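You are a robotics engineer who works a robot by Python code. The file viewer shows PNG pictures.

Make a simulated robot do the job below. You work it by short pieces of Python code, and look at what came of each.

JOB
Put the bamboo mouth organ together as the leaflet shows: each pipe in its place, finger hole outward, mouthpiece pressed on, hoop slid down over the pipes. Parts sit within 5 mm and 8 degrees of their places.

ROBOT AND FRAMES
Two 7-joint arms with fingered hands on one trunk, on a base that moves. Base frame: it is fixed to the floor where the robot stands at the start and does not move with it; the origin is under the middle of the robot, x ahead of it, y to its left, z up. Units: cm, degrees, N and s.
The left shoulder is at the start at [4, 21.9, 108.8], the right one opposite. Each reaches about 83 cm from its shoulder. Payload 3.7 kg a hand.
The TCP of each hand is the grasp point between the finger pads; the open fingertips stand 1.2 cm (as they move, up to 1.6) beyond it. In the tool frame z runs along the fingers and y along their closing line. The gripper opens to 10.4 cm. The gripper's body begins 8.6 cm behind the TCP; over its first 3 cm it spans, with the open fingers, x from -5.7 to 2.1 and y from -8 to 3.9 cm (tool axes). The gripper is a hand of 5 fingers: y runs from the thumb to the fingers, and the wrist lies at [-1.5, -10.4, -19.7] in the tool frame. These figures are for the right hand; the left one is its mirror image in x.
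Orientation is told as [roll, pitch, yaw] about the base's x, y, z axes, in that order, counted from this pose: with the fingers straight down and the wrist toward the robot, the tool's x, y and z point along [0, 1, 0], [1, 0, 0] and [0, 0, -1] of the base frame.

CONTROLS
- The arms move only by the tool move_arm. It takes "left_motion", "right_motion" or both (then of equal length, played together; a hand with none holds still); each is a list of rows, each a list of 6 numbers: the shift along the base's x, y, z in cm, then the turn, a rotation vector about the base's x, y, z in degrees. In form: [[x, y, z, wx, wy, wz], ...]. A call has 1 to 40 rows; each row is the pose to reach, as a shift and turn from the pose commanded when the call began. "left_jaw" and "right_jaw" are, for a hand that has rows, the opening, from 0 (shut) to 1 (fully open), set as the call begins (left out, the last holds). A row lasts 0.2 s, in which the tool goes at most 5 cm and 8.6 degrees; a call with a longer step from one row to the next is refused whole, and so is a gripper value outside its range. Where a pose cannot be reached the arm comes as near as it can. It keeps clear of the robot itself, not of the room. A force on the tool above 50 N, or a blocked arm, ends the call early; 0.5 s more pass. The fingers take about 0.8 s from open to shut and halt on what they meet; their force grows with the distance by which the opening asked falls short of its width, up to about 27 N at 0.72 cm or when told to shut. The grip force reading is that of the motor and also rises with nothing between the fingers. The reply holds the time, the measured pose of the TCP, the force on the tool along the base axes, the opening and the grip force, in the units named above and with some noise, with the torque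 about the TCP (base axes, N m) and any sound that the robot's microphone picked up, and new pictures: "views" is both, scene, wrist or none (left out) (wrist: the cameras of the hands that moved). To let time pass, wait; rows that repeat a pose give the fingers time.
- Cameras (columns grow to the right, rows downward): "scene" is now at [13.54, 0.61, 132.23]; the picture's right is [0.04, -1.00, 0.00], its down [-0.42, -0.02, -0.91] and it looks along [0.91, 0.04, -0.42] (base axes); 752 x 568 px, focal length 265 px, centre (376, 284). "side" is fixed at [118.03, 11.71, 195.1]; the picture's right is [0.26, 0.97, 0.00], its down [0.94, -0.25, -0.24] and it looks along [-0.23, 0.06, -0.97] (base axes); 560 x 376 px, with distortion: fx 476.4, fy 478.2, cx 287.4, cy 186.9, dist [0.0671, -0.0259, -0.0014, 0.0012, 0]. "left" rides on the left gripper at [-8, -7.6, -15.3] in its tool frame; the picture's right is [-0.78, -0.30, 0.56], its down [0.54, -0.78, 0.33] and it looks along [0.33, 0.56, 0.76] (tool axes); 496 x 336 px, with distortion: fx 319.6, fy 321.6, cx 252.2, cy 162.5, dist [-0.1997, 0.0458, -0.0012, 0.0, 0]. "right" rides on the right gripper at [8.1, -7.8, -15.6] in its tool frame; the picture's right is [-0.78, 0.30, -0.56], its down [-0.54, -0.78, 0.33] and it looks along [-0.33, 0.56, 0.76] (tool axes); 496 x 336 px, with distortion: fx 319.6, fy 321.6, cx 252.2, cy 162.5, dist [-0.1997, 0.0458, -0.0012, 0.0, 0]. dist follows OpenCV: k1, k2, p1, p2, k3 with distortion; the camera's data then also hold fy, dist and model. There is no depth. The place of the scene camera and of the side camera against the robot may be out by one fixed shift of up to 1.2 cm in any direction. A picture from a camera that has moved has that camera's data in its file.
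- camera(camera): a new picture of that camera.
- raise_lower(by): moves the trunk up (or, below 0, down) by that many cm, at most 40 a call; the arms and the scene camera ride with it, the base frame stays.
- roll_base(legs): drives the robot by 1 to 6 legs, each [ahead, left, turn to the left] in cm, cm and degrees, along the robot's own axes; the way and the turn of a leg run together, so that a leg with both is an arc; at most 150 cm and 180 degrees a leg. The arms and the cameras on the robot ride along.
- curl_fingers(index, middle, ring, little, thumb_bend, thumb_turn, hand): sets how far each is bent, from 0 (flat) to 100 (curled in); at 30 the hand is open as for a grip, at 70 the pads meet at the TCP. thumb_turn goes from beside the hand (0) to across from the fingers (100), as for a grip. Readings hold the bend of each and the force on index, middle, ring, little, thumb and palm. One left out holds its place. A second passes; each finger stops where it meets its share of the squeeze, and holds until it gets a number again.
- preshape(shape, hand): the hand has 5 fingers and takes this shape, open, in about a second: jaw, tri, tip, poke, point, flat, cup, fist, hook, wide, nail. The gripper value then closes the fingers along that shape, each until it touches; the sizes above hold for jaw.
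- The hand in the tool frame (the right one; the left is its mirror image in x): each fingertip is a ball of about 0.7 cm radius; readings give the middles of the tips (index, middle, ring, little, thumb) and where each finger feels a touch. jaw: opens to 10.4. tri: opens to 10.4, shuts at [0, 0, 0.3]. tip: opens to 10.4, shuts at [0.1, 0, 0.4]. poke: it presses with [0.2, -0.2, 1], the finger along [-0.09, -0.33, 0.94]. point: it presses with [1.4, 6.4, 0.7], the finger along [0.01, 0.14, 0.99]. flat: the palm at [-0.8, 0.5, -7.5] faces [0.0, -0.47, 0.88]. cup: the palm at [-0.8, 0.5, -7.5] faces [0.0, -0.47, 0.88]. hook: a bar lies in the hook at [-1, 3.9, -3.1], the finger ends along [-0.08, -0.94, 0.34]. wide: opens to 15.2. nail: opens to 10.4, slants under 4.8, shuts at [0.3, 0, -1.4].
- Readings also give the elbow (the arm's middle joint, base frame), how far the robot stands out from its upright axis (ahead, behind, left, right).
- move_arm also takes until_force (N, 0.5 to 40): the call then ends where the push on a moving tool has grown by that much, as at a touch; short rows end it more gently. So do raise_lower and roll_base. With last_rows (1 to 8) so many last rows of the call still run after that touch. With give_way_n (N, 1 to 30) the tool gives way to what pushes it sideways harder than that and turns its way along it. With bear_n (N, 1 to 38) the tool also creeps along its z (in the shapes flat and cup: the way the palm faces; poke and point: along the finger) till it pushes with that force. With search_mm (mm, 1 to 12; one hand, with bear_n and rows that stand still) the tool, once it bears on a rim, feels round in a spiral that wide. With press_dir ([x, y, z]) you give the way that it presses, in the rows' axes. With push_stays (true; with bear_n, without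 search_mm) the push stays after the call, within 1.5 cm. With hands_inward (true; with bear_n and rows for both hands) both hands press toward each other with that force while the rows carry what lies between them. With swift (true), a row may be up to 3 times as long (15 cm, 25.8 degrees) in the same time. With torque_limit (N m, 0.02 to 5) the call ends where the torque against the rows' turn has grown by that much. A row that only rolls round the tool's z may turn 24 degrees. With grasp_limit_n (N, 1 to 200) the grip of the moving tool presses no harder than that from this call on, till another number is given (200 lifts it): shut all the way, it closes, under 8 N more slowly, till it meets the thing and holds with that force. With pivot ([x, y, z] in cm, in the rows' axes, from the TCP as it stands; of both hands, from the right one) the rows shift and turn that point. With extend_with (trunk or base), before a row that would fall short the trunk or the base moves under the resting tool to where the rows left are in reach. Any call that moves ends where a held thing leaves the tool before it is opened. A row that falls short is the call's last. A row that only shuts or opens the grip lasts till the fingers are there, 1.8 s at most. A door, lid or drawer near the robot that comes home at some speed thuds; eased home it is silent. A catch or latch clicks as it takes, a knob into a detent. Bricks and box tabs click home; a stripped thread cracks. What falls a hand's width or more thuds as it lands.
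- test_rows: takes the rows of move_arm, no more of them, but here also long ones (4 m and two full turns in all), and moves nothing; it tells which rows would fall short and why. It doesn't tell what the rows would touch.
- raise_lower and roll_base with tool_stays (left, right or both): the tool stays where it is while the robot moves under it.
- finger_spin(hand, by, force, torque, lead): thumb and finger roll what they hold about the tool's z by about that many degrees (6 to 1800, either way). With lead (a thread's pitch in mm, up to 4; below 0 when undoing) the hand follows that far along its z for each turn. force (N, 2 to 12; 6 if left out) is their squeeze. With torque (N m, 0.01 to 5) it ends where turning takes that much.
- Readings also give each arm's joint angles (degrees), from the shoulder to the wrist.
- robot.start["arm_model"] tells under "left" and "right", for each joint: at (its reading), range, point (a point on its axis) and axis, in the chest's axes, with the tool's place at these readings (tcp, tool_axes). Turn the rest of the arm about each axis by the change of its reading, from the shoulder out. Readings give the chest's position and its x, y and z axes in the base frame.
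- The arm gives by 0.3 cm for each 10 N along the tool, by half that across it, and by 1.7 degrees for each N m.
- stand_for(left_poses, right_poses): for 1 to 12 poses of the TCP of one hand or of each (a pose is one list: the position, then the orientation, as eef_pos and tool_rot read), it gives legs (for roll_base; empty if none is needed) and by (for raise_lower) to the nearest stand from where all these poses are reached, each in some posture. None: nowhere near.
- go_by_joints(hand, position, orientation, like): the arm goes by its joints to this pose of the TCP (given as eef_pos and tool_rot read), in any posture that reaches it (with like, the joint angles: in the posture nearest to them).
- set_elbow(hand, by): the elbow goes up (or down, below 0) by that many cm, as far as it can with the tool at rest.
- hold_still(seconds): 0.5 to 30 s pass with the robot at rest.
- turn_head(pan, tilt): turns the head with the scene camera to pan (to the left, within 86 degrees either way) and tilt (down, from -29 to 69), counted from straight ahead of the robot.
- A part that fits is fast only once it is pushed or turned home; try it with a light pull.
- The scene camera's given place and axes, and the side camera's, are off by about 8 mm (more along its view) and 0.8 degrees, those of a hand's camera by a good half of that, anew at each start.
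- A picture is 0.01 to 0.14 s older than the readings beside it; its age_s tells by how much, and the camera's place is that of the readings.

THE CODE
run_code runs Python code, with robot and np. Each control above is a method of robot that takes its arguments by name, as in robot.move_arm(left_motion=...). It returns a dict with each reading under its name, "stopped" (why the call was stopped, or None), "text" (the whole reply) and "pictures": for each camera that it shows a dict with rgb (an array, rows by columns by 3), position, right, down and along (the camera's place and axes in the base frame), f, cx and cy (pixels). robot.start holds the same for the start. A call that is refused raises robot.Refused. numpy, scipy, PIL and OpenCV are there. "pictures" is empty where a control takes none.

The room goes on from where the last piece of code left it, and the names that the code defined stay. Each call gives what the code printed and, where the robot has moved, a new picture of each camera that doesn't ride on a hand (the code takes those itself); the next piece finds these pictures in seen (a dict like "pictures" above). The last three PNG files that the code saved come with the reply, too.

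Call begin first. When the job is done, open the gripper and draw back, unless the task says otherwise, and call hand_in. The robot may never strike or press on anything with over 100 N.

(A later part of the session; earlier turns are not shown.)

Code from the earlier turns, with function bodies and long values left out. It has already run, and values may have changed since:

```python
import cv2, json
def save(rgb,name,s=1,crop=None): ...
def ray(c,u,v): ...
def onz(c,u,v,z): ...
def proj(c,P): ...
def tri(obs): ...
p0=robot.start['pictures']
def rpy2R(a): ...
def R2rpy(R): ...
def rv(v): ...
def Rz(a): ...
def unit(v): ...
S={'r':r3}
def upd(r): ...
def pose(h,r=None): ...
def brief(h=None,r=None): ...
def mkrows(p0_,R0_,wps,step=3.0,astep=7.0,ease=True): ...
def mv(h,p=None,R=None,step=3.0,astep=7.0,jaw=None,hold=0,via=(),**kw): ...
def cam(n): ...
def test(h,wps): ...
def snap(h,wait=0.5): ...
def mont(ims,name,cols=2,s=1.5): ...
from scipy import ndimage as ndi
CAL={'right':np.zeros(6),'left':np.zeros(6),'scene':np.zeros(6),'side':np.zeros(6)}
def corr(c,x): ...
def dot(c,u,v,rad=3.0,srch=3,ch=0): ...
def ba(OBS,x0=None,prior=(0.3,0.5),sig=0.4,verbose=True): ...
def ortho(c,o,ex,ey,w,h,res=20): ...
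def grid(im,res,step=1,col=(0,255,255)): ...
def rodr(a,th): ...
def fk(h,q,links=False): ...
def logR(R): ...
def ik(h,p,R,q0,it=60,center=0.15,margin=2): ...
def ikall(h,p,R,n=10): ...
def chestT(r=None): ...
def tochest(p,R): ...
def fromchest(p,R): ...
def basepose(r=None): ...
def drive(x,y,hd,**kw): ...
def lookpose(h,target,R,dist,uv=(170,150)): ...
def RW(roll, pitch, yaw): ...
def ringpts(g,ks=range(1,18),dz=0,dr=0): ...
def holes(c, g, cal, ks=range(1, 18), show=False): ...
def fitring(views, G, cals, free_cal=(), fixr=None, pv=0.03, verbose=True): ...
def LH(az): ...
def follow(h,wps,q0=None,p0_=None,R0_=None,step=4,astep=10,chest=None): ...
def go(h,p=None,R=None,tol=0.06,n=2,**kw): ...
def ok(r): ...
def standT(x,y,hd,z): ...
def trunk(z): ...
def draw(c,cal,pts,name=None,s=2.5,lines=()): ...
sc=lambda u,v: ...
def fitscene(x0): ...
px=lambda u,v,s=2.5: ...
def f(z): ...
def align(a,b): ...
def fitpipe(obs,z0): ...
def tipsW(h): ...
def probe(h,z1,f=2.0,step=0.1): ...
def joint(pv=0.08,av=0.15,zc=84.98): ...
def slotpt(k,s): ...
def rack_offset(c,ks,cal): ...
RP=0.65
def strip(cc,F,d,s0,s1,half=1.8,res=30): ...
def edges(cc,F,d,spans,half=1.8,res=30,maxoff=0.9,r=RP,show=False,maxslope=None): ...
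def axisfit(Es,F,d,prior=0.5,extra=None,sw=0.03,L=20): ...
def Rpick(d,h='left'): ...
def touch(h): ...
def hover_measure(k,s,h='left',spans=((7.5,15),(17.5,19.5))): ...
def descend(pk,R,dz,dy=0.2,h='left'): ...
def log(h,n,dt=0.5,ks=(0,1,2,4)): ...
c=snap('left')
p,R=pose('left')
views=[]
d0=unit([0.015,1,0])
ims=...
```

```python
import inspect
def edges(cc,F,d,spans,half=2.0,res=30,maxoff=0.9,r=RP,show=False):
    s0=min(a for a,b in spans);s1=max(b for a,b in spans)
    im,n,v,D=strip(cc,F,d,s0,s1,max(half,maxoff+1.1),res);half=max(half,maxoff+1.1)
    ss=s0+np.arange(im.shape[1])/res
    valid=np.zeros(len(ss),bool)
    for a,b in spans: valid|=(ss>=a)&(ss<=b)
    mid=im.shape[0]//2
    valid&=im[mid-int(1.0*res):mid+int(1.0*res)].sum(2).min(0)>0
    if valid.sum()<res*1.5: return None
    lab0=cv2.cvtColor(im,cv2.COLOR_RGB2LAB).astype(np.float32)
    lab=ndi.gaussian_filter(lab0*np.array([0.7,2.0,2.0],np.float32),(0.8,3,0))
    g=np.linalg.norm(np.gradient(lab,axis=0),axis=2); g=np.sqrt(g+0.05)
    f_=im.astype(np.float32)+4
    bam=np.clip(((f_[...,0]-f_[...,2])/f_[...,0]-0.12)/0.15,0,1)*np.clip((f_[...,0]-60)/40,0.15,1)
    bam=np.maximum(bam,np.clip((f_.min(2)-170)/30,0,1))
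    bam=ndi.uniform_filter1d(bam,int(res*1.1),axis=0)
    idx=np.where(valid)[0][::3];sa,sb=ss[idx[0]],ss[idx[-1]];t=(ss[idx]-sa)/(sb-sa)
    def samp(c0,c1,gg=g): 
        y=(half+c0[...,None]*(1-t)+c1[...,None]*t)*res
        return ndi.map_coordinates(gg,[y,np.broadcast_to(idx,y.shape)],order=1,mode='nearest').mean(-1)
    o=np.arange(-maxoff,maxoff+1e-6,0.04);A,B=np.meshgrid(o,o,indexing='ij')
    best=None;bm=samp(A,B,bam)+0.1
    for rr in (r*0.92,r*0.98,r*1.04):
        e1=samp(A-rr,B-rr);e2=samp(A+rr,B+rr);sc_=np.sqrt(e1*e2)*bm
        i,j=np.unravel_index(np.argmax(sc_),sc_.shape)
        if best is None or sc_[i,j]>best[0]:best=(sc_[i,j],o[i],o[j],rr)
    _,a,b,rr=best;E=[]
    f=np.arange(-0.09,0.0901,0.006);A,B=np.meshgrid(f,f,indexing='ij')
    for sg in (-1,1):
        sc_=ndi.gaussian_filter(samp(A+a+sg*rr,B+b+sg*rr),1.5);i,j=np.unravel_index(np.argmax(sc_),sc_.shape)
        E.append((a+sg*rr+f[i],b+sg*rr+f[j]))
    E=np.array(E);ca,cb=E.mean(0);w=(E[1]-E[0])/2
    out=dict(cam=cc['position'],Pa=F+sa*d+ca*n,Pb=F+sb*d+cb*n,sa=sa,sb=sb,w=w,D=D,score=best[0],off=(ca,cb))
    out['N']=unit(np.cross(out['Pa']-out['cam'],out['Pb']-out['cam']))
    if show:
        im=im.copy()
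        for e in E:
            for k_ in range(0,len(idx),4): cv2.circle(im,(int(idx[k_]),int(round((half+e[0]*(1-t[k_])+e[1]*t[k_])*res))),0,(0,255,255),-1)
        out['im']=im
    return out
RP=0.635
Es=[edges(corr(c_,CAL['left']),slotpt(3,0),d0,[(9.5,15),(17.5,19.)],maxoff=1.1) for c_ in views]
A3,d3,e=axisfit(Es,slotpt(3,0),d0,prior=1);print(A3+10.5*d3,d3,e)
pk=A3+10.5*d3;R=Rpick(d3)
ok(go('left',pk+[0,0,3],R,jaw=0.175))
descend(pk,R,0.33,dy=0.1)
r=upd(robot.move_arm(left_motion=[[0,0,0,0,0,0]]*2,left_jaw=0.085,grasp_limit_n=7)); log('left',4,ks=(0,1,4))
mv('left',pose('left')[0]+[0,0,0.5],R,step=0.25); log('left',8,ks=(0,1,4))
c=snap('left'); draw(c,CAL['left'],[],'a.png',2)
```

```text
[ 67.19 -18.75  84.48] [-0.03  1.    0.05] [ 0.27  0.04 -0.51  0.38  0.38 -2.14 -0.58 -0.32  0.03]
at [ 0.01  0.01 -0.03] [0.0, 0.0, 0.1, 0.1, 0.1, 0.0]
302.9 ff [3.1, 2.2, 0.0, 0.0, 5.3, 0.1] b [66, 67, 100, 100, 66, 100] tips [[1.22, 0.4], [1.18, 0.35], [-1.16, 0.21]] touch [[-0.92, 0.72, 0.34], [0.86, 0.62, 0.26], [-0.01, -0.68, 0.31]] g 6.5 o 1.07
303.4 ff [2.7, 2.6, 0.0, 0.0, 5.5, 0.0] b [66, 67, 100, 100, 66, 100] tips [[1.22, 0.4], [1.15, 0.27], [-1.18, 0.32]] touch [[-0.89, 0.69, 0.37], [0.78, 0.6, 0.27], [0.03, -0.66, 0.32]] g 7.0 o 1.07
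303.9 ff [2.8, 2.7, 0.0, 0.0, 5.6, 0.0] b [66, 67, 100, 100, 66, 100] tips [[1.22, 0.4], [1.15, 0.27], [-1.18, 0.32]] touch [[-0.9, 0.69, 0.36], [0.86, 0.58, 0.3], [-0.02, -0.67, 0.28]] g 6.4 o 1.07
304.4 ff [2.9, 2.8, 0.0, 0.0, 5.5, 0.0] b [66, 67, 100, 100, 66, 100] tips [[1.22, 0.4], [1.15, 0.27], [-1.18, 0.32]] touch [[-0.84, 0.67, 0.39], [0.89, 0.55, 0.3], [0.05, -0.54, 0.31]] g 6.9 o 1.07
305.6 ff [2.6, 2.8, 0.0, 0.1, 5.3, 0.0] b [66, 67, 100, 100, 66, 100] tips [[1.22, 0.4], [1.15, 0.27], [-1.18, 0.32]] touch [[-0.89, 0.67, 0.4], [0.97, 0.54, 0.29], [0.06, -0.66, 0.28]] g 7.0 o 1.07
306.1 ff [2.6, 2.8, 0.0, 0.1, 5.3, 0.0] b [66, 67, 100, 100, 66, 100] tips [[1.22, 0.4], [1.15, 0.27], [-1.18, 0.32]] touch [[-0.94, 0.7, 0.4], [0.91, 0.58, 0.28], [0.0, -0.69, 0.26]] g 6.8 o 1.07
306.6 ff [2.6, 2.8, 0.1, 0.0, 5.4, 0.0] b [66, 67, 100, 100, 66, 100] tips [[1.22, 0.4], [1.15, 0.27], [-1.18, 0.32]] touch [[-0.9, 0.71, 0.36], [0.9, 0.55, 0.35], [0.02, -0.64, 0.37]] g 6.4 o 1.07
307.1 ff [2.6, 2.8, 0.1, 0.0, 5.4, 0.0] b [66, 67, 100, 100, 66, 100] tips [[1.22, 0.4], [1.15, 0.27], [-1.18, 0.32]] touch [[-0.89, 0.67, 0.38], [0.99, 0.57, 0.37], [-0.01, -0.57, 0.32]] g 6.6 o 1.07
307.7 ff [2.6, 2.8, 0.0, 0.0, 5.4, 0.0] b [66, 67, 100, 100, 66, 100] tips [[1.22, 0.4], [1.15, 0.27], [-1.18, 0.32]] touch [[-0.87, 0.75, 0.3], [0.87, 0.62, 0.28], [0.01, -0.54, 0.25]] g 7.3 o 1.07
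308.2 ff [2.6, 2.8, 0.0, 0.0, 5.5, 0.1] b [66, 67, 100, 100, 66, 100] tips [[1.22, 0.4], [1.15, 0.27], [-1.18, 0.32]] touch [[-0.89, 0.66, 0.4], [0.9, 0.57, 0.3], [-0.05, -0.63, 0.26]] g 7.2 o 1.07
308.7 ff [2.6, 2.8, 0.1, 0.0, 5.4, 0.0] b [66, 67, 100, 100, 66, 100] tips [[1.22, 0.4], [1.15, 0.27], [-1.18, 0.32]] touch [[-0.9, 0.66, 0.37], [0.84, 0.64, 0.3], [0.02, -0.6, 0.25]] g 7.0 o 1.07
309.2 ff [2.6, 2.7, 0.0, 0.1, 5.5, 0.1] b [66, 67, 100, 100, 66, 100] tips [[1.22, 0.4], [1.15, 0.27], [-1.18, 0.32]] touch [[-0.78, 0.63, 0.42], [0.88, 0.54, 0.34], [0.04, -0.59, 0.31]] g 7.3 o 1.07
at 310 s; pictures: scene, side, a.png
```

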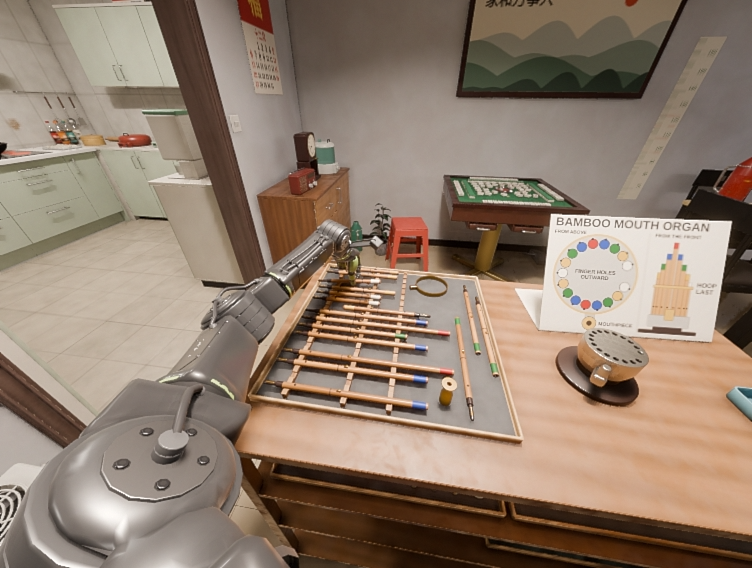

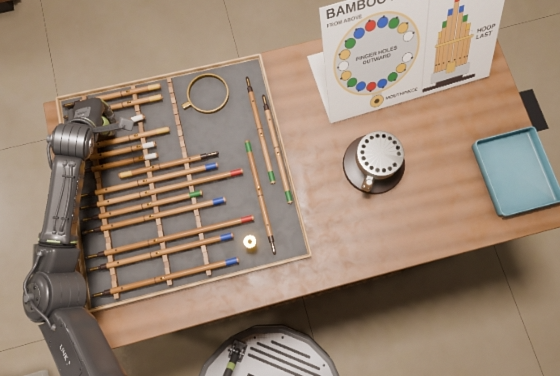

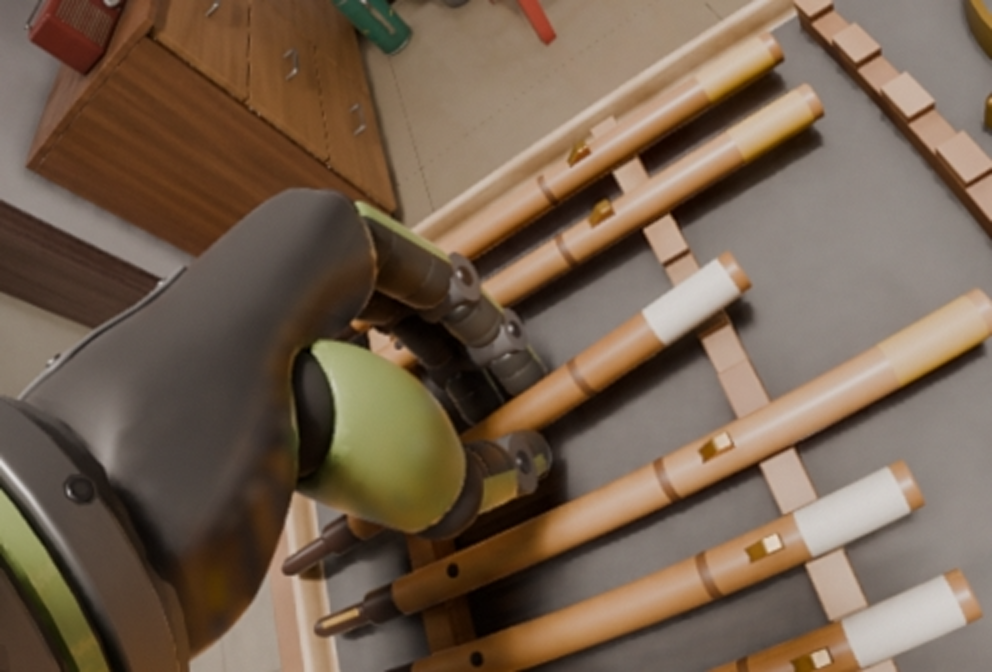

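```python
def gstate(h,n=3,ks=(0,1,4)):
    T=[];Fm=[]
    for i in range(n):
        r=upd(robot.hold_still(seconds=0.5));tc=r.get(h+'_touch') or [None]*5
        T.append([tc[k] if tc[k] is not None else [np.nan]*3 for k in ks]);Fm.append(r[h+'_mean force'])
    T=np.mean(T,0);ft=np.array(r[h+'_fingertips'])[list(ks)]
    ang=np.degrees(np.arctan2(T[:,2]-ft[:,2],np.abs(T[:,1]-ft[:,1])))
    print(r['t'],'z',r[h+'_eef_pos'][2],'F',np.mean(Fm,0),'ff',r[h+'_finger forces'],'tipz',ft[:,2],'tipy',ft[:,1],'touchz',T[:,2],'ang',np.round(ang),'o',r[h+'_opening'])
    return ang,T,ft
upd(robot.hold_still(seconds=15)); gstate('left')
for dz in (-0.45,-0.1,-0.1,-0.1):
    r=upd(robot.move_arm(left_motion=[[0,0,dz/2,0,0,0],[0,0,dz,0,0,0]])); a,T,ft=gstate('left',2)
    if np.isnan(a).any() or a.mean()<-8: break
```

```text
326.2 z 85.16 F [-0.02  0.05 -0.13] ff [3.0, 3.1, 0.1, 0.0, 6.2, 0.0] tipz [0.43 0.27 0.28] tipy [ 1.21  1.26 -1.1 ] touchz [0.44 0.28 0.29] ang [1. 1. 1.] o 1.15
327.9 z 84.88 F [ 0.03 -0.12 -0.14] ff [3.1, 3.2, 0.1, 0.0, 6.3, 0.0] tipz [0.43 0.27 0.28] tipy [ 1.21  1.26 -1.1 ] touchz [0.45 0.25 0.31] ang [ 2. -2.  3.] o 1.15
329.6 z 84.82 F [ 0.53 -0.1   0.56] ff [3.2, 2.6, 0.0, 0.0, 6.4, 0.0] tipz [0.43 0.27 0.28] tipy [ 1.21  1.26 -1.1 ] touchz [0.37 0.34 0.28] ang [-6.  6.  0.] o 1.15
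331.4 z 84.78 F [ 0.44 -0.31  1.9 ] ff [3.1, 2.7, 0.0, 0.1, 6.7, 0.1] tipz [0.43 0.29 0.28] tipy [ 1.21  1.09 -1.1 ] touchz [0.41 0.28 0.2 ] ang [ -2.  -2. -10.] o 1.16
332.9 z 84.76 F [ 0.68 -0.32  3.26] ff [3.4, 3.0, 0.0, 0.1, 6.7, 0.0] tipz [0.43 0.29 0.28] tipy [ 1.21  1.09 -1.1 ] touchz [0.39 0.24 0.2 ] ang [-6. -5. -8.] o 1.17
at 333 s; pictures: scene, side
```

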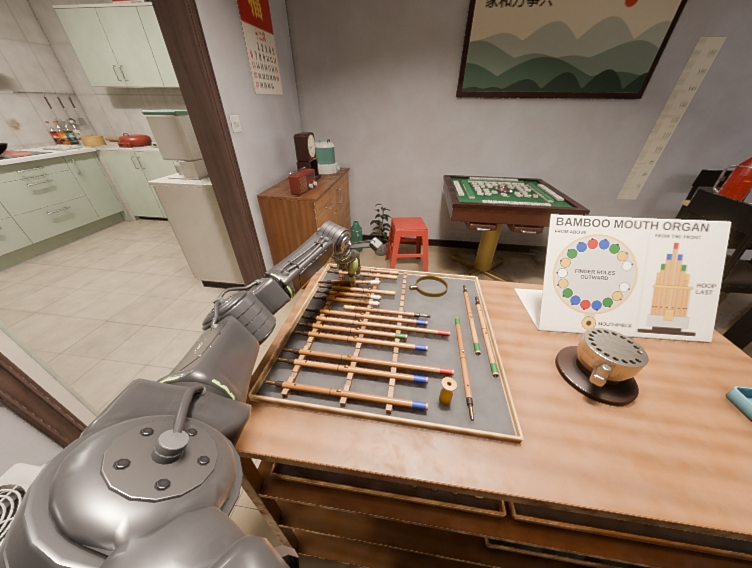

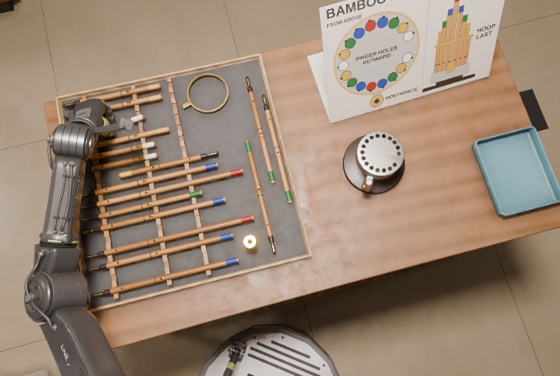

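```python
r=upd(robot.move_arm(left_motion=[[0,0,0.35,0,0,0],[0,0,0.7,0,0,0]]))
for i in range(6):
    a,T,ft=gstate('left',4)
    if np.isnan(a).any(): break
```

```text
335.8 z 85.17 F [-0.14  0.05  0.06] ff [3.0, 3.2, 0.1, 0.0, 6.0, 0.0] tipz [0.43 0.28 0.28] tipy [ 1.21  1.21 -1.1 ] touchz [0.39 0.32 0.18] ang [ -4.   4. -11.] o 1.17
337.8 z 85.17 F [ 0.14 -0.01 -0.04] ff [3.0, 3.2, 0.0, 0.0, 6.0, 0.0] tipz [0.43 0.28 0.28] tipy [ 1.21  1.21 -1.1 ] touchz [0.4  0.31 0.2 ] ang [-4.  3. -9.] o 1.17
339.8 z 85.17 F [-0.08 -0.21 -0.17] ff [3.0, 3.2, 0.1, 0.1, 6.1, 0.0] tipz [0.43 0.28 0.28] tipy [ 1.21  1.21 -1.1 ] touchz [0.43 0.29 0.2 ] ang [ 1.  0. -9.] o 1.17
341.9 z 85.17 F [-0.17  0.04  0.03] ff [3.0, 3.1, 0.1, 0.1, 6.1, 0.0] tipz [0.43 0.28 0.28] tipy [ 1.21  1.21 -1.1 ] touchz [0.44 0.28 0.17] ang [  1.  -0. -13.] o 1.17
343.9 z 85.17 F [-0.22  0.04  0.13] ff [3.0, 3.2, 0.0, 0.1, 6.1, 0.1] tipz [0.43 0.28 0.28] tipy [ 1.21  1.21 -1.1 ] touchz [0.4  0.27 0.23] ang [-3. -1. -6.] o 1.17
345.9 z 85.17 F [-0.09  0.   -0.02] ff [3.0, 3.2, 0.0, 0.1, 6.1, 0.0] tipz [0.43 0.28 0.28] tipy [ 1.21  1.21 -1.1 ] touchz [0.39 0.32 0.18] ang [ -4.   4. -11.] o 1.17
at 346 s; pictures: scene, side
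```

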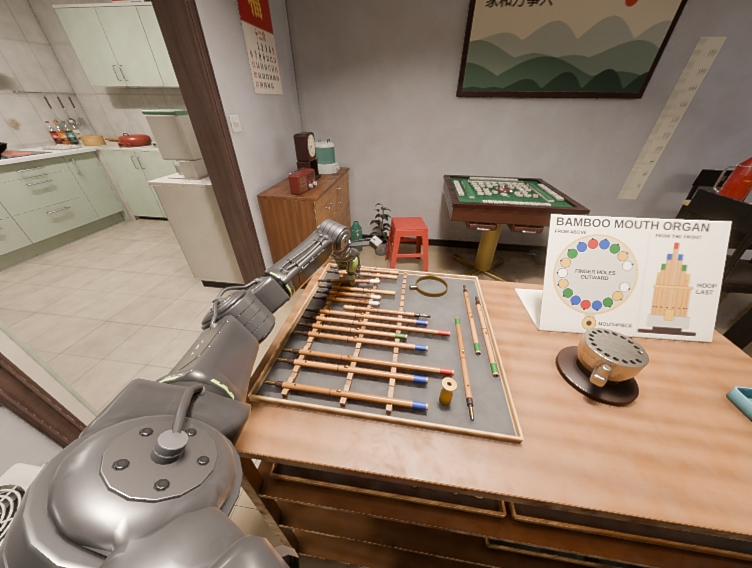

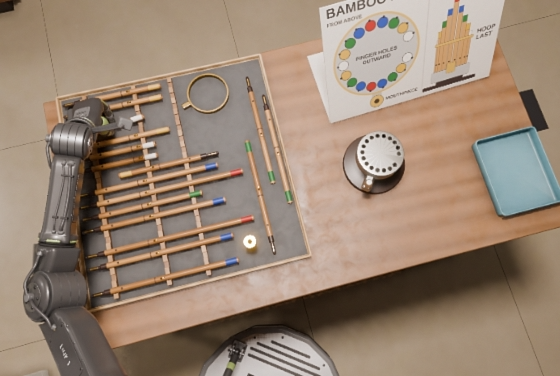

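```python
def held(h,ks=(0,1,4),fmin=0.6):
    ff=S['r'][h+'_finger forces'];return all(ff[k]>fmin for k in ks)
def turn(hd):
    b=basepose();dt=(hd-b[2]+180)%360-180
    if abs(dt)>0.7:
        r=upd(robot.roll_base(legs=[[0,0,float(dt)]]))
        if r['stopped']:print('STOPPED',r['stopped'])
p,R=pose('left')
ok(mv('left',p+[0,0,4],R,step=0.8)); ok(mv('left',p+[6,2,15],R,step=2)); gstate('left',1)
pc,Rc=fromchest([50,15,-8],Rz(180)@LH(-90))
print(pc,test('left',[(pc,Rc)])['text'][:200])
ok(go('left',pc,Rc,tol=1,step=2.5,astep=6)); gstate('left',1); brief('left')
turn(180); drive(147,24,180); trunk(119); gstate('left',1); brief()
upd(robot.turn_head(pan=0,tilt=45))
c=snap('left'); draw(c,CAL['left'],[],'a.png',2)
```

```text
349.8 z 100.17 F [ 0.03  0.07 -0.06] ff [2.5, 3.0, 0.0, 0.0, 5.6, 0.0] tipz [0.43 0.28 0.25] tipy [ 1.21  1.05 -1.23] touchz [0.38 0.27 0.36] ang [-6. -1.  9.] o 1.04
[ 99.51  14.97 102.81] every row is in reach
left fingertips at the last pose, as now bent (base frame): [[98.8, 16.0, 103.5], [98.9, 15.9, 101.8], [96.1, 9.4, 100.2], [95.9, 8.9, 99.0], [100.7, 14.6, 102.7]]
STOPPED stopped in row 17 (left hand): the arm was blocked (forearm on something outside); the commanded pose is now the measured one
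Traceback (most recent call last):
  File "code57", line 13, in <module>
    ok(go('left',pc,Rc,tol=1,step=2.5,astep=6)); gstate('left',1); brief('left')
    ~~^^^^^^^^^^^^^^^^^^^^^^^^^^^^^^^^^^^^^^^^^
  File "code30", line 14, in ok
    if r['stopped'] or r.get('short'): raise RuntimeError('move failed: %s'%r['stopped'])
                                       ^^^^^^^^^^^^^^^^^^^^^^^^^^^^^^^^^^^^^^^^^^^^^^^^^^
RuntimeError: move failed: stopped in row 17 (left hand): the arm was blocked (forearm on something outside); the commanded pose is now the measured one
at 354 s; pictures: scene, side
```

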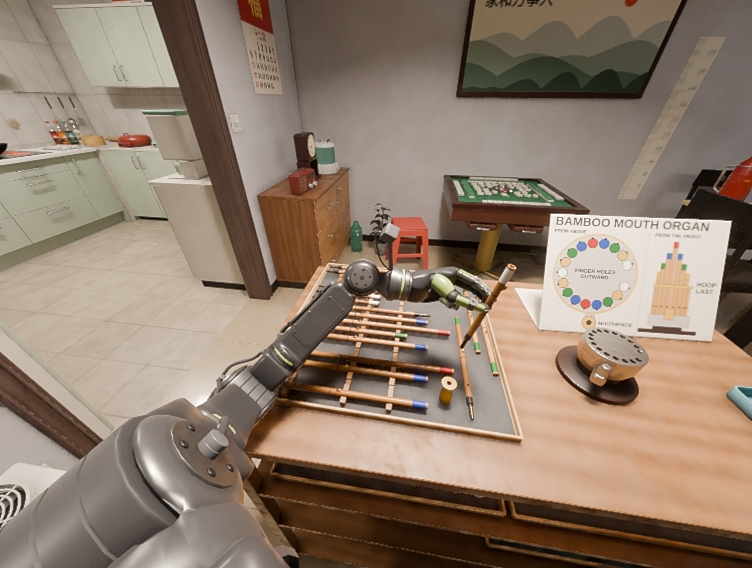

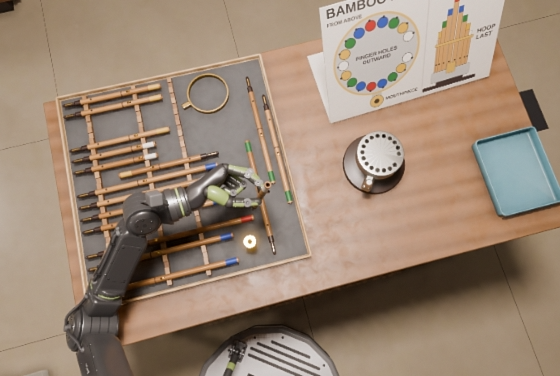

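```python
brief('left'); print(S['r']['text'][:200]); print(S['r']['text'][-500:])
trunk(121); brief('left'); gstate('left',1)
sd=cam('side'); save(sd['rgb'],'a.png',3,(30,30,330,376)); save(p0['side']['rgb'],'b.png',3,(30,30,330,376))
```

```text
left p [96.86, 11.65, 102.59] rot [-80.8, 2.5, 147.9] F [-1.0, -0.8, -0.1] T [0.03, -0.02, 0.01] open 1.04 ff [2.5, 3.0, 0.0, 0.1, 5.5, 0.1] q [20.1, 41.3, 1.5, 109.0, 92.2, -54.8, 51.0] elb [112.13, -28.86, 89.51]
t 354.4 stopped stopped in row 17 (left hand): the arm was blocked (forearm on something outside); the commanded pose is now the measured one base [148.91, -2.36, 144.2] chest [148.78, -2.06, 110.81]
t: 354.4
left_eef_pos: [96.86, 11.65, 102.59]
left_tool_rot: [-80.8, 2.5, 147.9]
left_contact_force: [-1.0, -0.8, -0.1]
left_torque: [0.03, -0.02, 0.01]
left_opening: 1.04
left_grasp_force: 7.5
left_s
's z of: [140.0, -160.0]
the left forearm leant on something, up to 24 N
trunk travel left (down, up): [-34.7, 12.5]
robot x, y, heading: [148.91, -2.36, 144.2]
stands out: [55.1, 37.6, 50.0, 60.2]
chest position: [148.78, -2.06, 110.81]
chest axes: [[-0.8092, 0.5875, -0.0003], [-0.5875, -0.8092, 0.0006], [0.0001, 0.0006, 1.0]]
head pan, tilt: [45.0, 35.0]
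stops so far: 1
stopped in row 17 (left hand): the arm was blocked (forearm on something outside); the commanded pose is now the measured one
left p [96.82, 11.58, 112.89] rot [-80.7, 2.6, 148.0] F [-0.1, -0.3, -0.8] T [-0.04, 0.0, 0.0] open 1.08 ff [2.4, 3.4, 0.0, 0.0, 5.7, 0.1] q [20.4, 41.4, 1.4, 109.0, 92.2, -54.9, 51.4] elb [112.1, -28.8, 99.16]
t 356.2 stopped None base [148.9, -2.37, 144.2] chest [148.77, -2.02, 120.84]
356.7 z 112.92 F [-0.45 -0.1  -0.62] ff [2.4, 3.4, 0.0, 0.1, 5.8, 0.1] tipz [0.31 0.35 0.17] tipy [ 1.23  1.31 -1.1 ] touchz [0.36 0.39 0.36] ang [ 5.  4. 20.] o 1.11
at 357 s; pictures: scene, side, a.png, b.png
```

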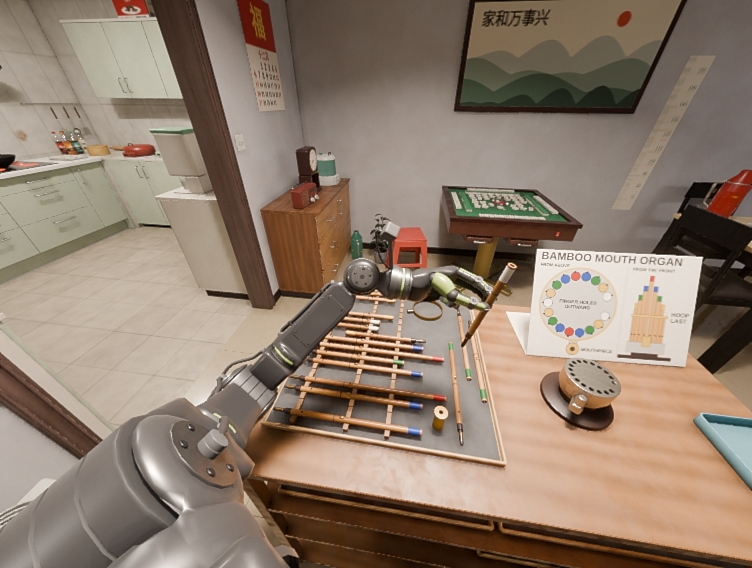

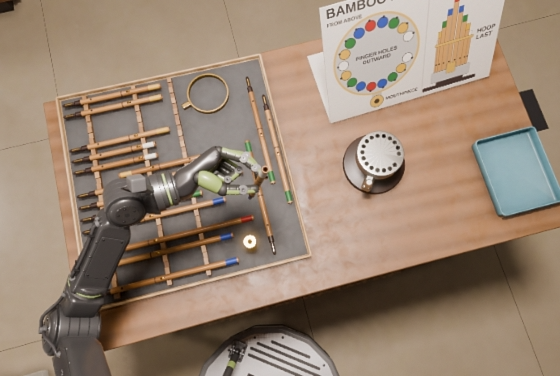

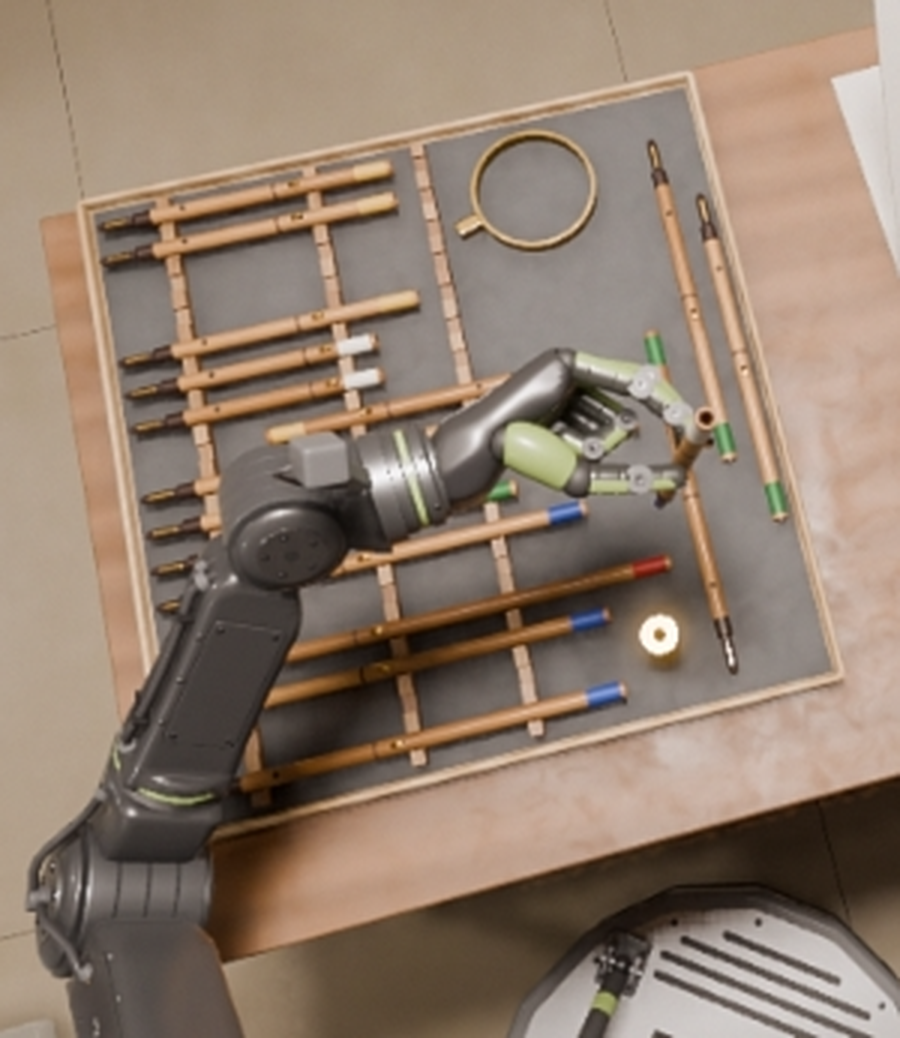

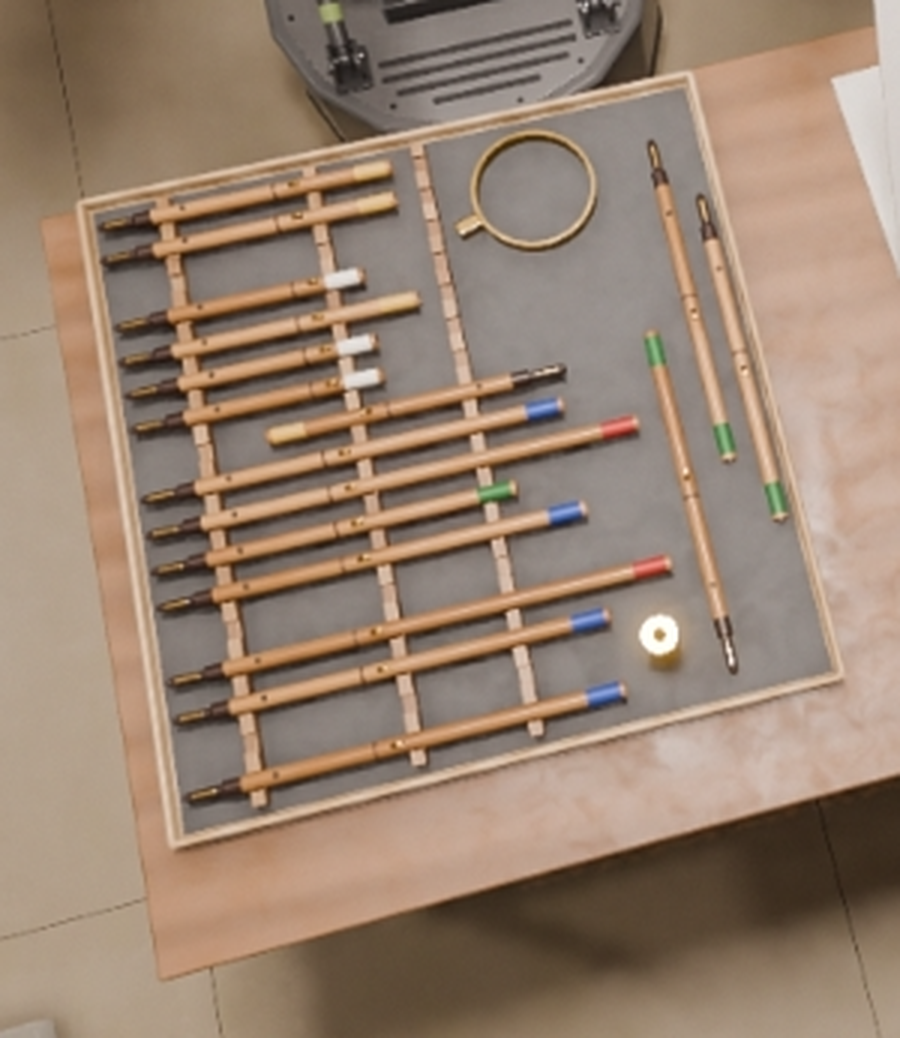

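```python
gstate('left',3)
upd(robot.preshape(shape='tri',hand='right'))
pl,Rl=pose('left'); d=-Rl[:,0]; F=pl+Rl@np.array([10.5,0.05,0.35])
def Rtop(d,psi):
    z=-unit(d);y=np.array([np.cos(np.radians(psi)),np.sin(np.radians(psi)),0]);y=unit(y-(y@z)*z);return np.stack([np.cross(y,z),y,z],1)
Rr=Rtop(d,144+50); pre=F+26*d
pr,R_=pose('right'); mid=np.array([120,35,126.])
print(F,d,pre,test('right',[(mid,Rtop([0,0,1],144+30)),(pre,Rr),(F+18*d,Rr)])['text'][:300])
q,w=follow('right',[(mid,Rtop([0,0,1],144+30)),(pre,Rr)]);print(q,w)
```

```text
358.2 z 112.93 F [ 0.08 -0.06 -0.29] ff [2.4, 3.4, 0.1, 0.1, 5.8, 0.1] tipz [0.31 0.35 0.17] tipy [ 1.23  1.31 -1.1 ] touchz [0.41 0.3  0.31] ang [11. -5. 13.] o 1.11
[ 96.46  10.2  102.53] [0.05 0.16 0.99] [ 97.7   14.38 128.16] every row is in reach
right fingertips at the last pose, as now bent (base frame): [[91.9, 10.9, 120.6], [91.3, 12.6, 120.3], [97.6, 16.6, 125.2], [97.6, 17.8, 125.4], [103.0, 14.5, 119.6]]
[112.18  -4.58 -71.71  52.48  96.41 -73.52  15.71] (np.float64(0.0003223018599414978), np.float64(18.421461920381013))
at 359 s; pictures: scene, side
```

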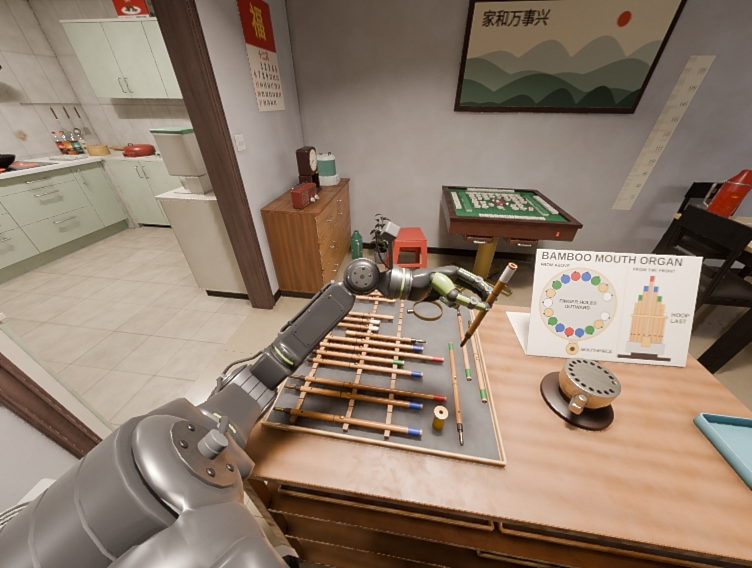

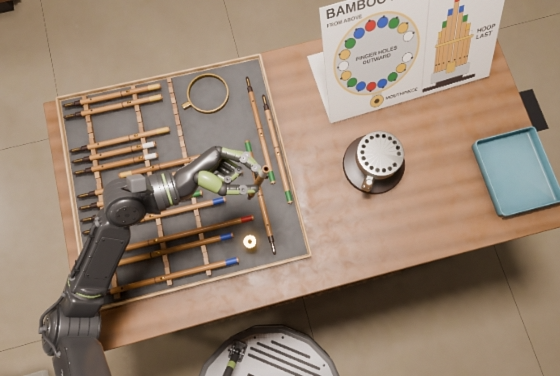

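```python
ok(go('right',pre,Rr,via=[(mid,Rtop([0,0,1],144+30))],jaw=0.33,step=2.0,astep=4,tol=0.3)); gstate('left',2)
cr=snap('right');cl_=snap('left')
pl,Rl=pose('left'); d=-Rl[:,0]; F=pl+Rl@np.array([10.5,0.05,0.35])
El=edges(corr(cl_,CAL['left']),F,d,[(12.5,19.5)],show=True)
Er=edges(corr(cr,CAL['right']),F,d,[(12.5,19.)],show=True)
print(El['off'],El['w'],Er['off'],Er['w'])
A,dd,e=axisfit([El,Er],F,d);print(A+20*dd,F+20*d,A+10.5*dd,F+10.5*d,e)
mont([draw(cl_,CAL['left'],[A+s_*dd for s_ in (0,14.5,20)],None,2),draw(cr,CAL['right'],[A+s_*dd for s_ in (0,14.5,20)],None,2)],'a.png',1,1)
mont([El['im'],Er['im']],'b.png',2,2)
```

```text
369.2 z 112.79 F [-0.01  0.09 -0.43] ff [2.5, 2.9, 0.0, 0.0, 5.4, 0.1] tipz [0.33 0.35 0.17] tipy [ 1.32  1.31 -1.1 ] touchz [0.39 0.31 0.29] ang [ 5. -3. 13.] o 1.12
(np.float64(0.2320000000000011), np.float64(0.4600000000000012)) [0.6  0.63] (np.float64(-0.0009999999999991127), np.float64(-0.3009999999999994)) [0.61 0.6 ]
[ 96.79  14.05 121.95] [ 97.19  13.32 122.11] [ 96.57  11.88 112.7 ] [ 96.76  11.84 112.73] [-0.7   0.91 -0.01  0.37 -0.43  2.63]
at 370 s; pictures: scene, side, a.png, b.png
```

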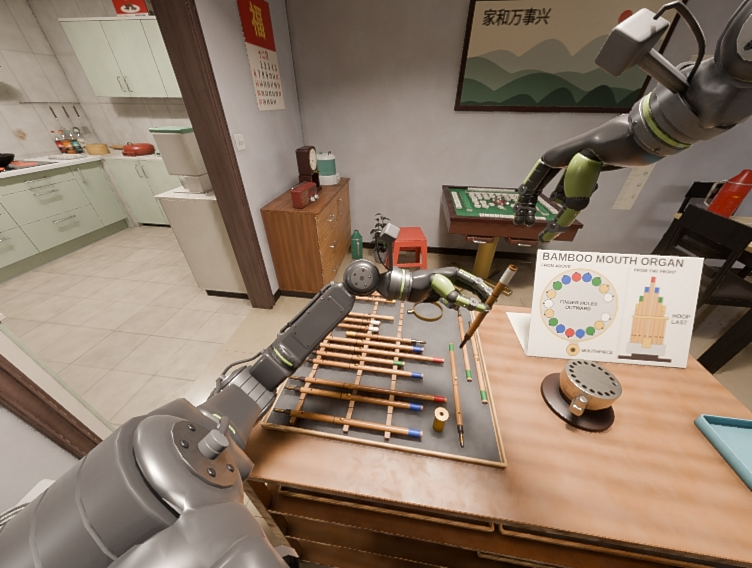

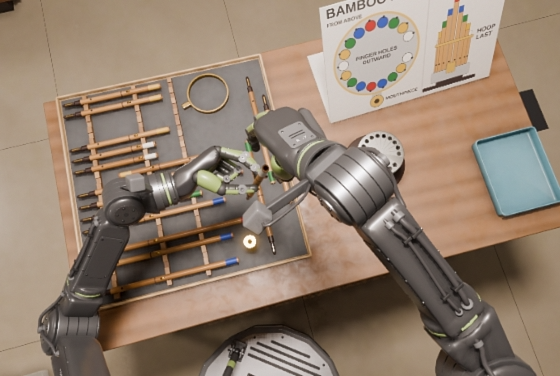

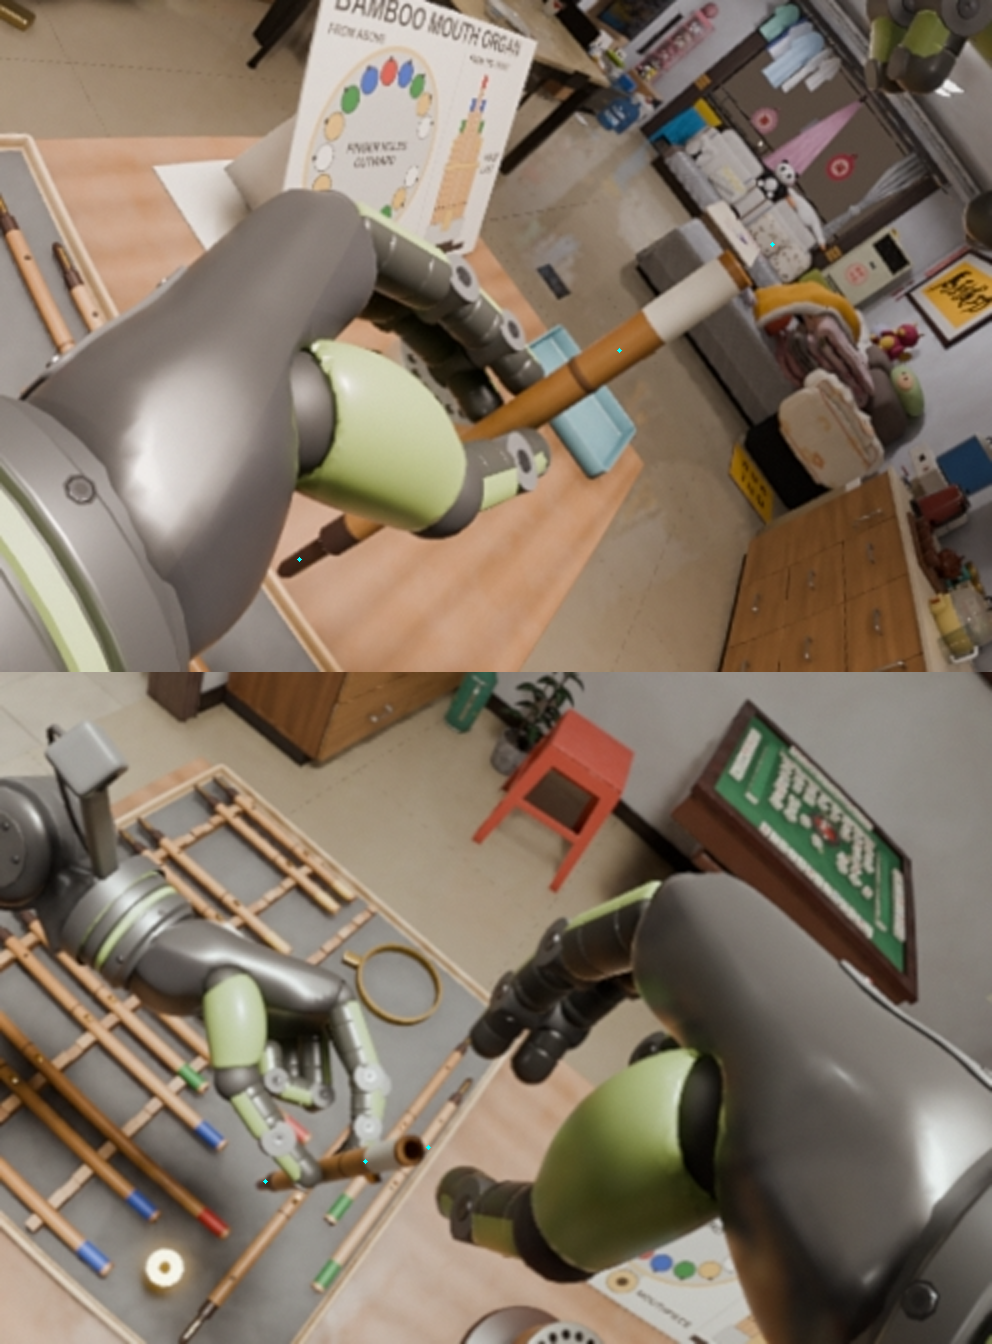

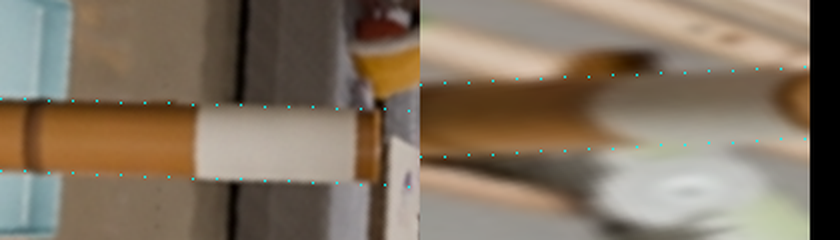

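```python
LEN={'W':19.9,'Y':23.9,'G':28.4,'B':33.3,'R':38.6}
def unwrap(cc,A,d,s0,s1,th0=-70,th1=70,res=30,dth=2.5,r=RP):
    v=A-cc['position'];v=unit(v-(v@d)*d);n=np.cross(d,-v)
    ss=np.arange(s0,s1,1/res);th=np.radians(np.arange(th0,th1+.01,dth))
    Pw=A+ss[None,:,None]*d+r*(np.cos(th)[:,None,None]*(-v)+np.sin(th)[:,None,None]*n)
    uv=proj(cc,Pw.reshape(-1,3)).astype(np.float32).reshape(len(th),len(ss),2)
    return cv2.remap(np.ascontiguousarray(cc['rgb']),uv[...,0],uv[...,1],cv2.INTER_CUBIC),ss,th,-v,n
def axial(cc,A,d,L,use=('node','band'),rng_=2.0):
    im,ss,th,_,_=unwrap(cc,A,d,-3,L+3,-45,45)
    f=im.astype(float).mean(0)+3;lg=np.log(f)
    lum=lg.mean(1);ch=np.stack([lg[:,0]-lg[:,2],lg[:,0]-lg[:,1]],1)
    dip=ndi.gaussian_filter1d(lum,3,order=2)*9; dip-=0.7*np.abs(ndi.gaussian_filter1d(lum,3,order=1))*3
    ce=np.linalg.norm(ndi.gaussian_filter1d(ch,2.5,axis=0,order=1),axis=1)*2.5
    up=ndi.gaussian_filter1d(lum,2.5,order=1)*2.5
    o=np.arange(-rng_,rng_,0.01);I=lambda a,s_:np.interp(o+s_,ss,a)
    sc_=np.zeros(len(o));parts={}
    if 'node' in use: parts['node']=np.clip(I(dip,14.3),0,0.06)/0.06+I(dip,14.3)
    if 'band' in use: parts['band']=np.clip(I(ce,L-3.05),0,0.08)/0.08*0.7+np.clip(I(ce,L-0.35),0,0.08)/0.08*0.4+I(ce,L-3.05)
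    if 'collar' in use: parts['collar']=np.clip(I(up,4.3),0,0.2)/0.2+I(up,4.3)
    sc_=sum(parts.values());i=np.argmax(ndi.gaussian_filter1d(sc_,4))
    loc={k:round(float(o[max(0,i-25)+np.argmax(v[max(0,i-25):i+25])]),2) for k,v in parts.items()}
    return o[i],sc_[i],loc
o=axial(corr(cl_,CAL['left']),A,dd,19.9);print(o)
A=A+o[0]*dd
print('top',A+19.9*dd,tri([(corr(cl_,CAL['left']),*px(737,268,2)),(corr(cr,CAL['right']),*px(409,1151-672,2))]))
Rr=Rtop(dd,144+50)
gp=A+(19.9-1.6+0.35)*dd
ok(go('right',gp+3*dd,Rr,step=1.5,tol=0.1))
cr=snap('right');cl_=snap('left')
tp=tipsW('right')[[0,1,4]]
mont([draw(cl_,CAL['left'],[A+19.9*dd]+list(tp),None,2),draw(cr,CAL['right'],[A+19.9*dd]+list(tp),None,2)],'a.png',1,1); gstate('left',1)
```

```text
(np.float64(-1.1999999999999993), np.float64(2.519811647768717), {'node': -1.2, 'band': -1.11})
top [ 96.76  13.75 120.68] (array([ 96.79,  13.71, 120.73]), [np.float64(0.05084081601772193), np.float64(0.05084081601768725)])
374.2 z 112.79 F [-0.15 -0.1  -0.55] ff [2.7, 3.0, 0.0, 0.1, 5.6, 0.1] tipz [0.33 0.27 0.17] tipy [ 1.32  1.16 -1.1 ] touchz [0.4  0.3  0.12] ang [ 7.  3. -5.] o 1.19
at 374 s; pictures: scene, side, a.png
```

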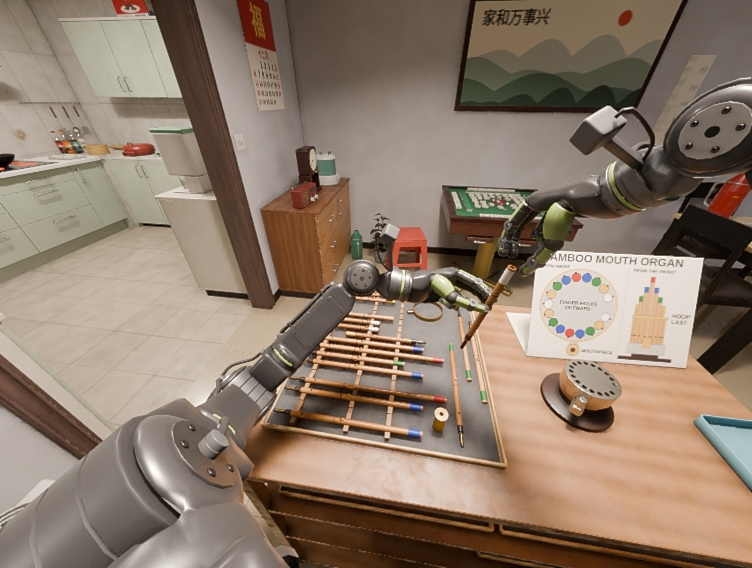

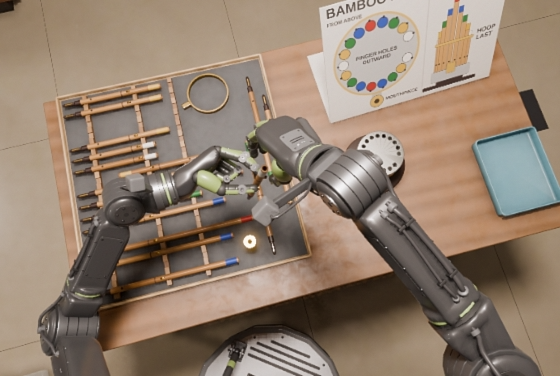

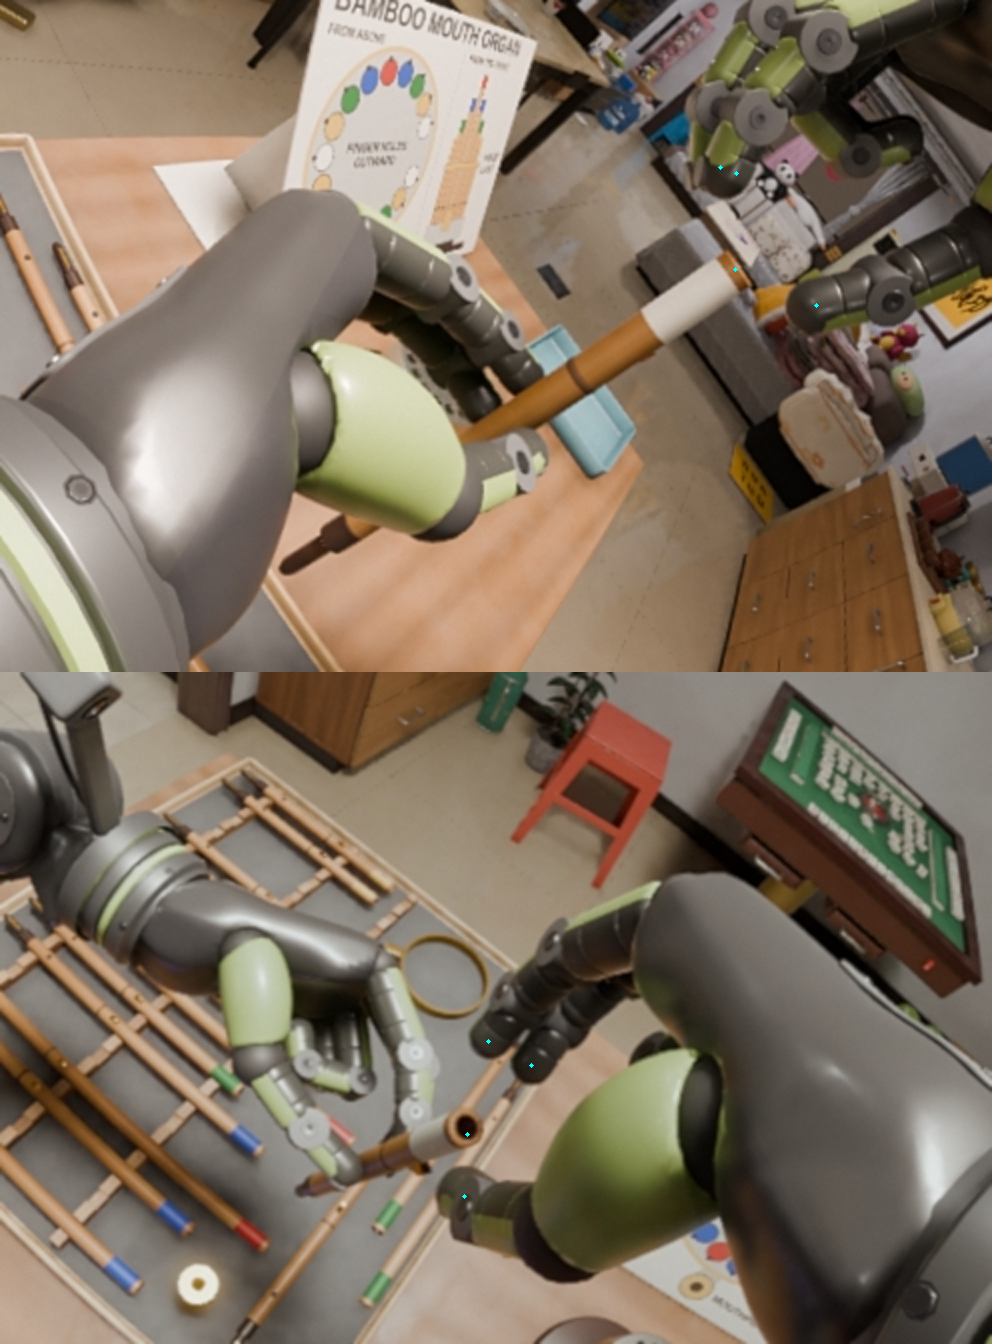

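```python
ok(go('right',gp,Rr,step=0.8,tol=0.08))
r=upd(robot.move_arm(right_motion=[[0,0,0,0,0,0]]*3,right_jaw=0.0,grasp_limit_n=7)); log('right',3,ks=(0,1,4)); gstate('left',1)
cr=snap('right');cl_=snap('left')
mont([draw(cl_,CAL['left'],[],None,2),draw(cr,CAL['right'],[],None,2)],'a.png',1,1)
```

```text
379.1 ff [4.0, 1.4, 0.0, 0.1, 4.8, 0.1] b [69, 71, 100, 100, 67, 100] tips [[0.85, 0.4], [0.54, 0.29], [-1.32, 0.28]] touch [[0.54, 0.33, 0.38], [-0.4, 0.19, 0.28], [0.1, -0.69, 0.24]] g 5.0 o 0.35
379.6 ff [4.0, 1.4, 0.1, 0.0, 4.8, 0.0] b [69, 71, 100, 100, 67, 100] tips [[0.85, 0.4], [0.54, 0.29], [-1.32, 0.28]] touch [[0.64, 0.29, 0.41], [-0.45, 0.23, 0.31], [0.05, -0.71, 0.31]] g 5.4 o 0.35
380.1 ff [3.9, 1.3, 0.0, 0.1, 4.8, 0.1] b [69, 71, 100, 100, 67, 100] tips [[0.85, 0.4], [0.54, 0.29], [-1.32, 0.28]] touch [[0.62, 0.43, 0.34], [-0.38, 0.17, 0.27], [0.11, -0.69, 0.28]] g 4.3 o 0.35
380.6 z 112.78 F [ 0.09  0.06 -0.52] ff [2.3, 3.2, 0.0, 0.0, 5.4, 0.1] tipz [0.34 0.26 0.25] tipy [ 1.17  1.13 -1.26] touchz [0.28 0.27 0.25] ang [-9.  1.  0.] o 1.15
at 382 s; pictures: scene, side, a.png
```

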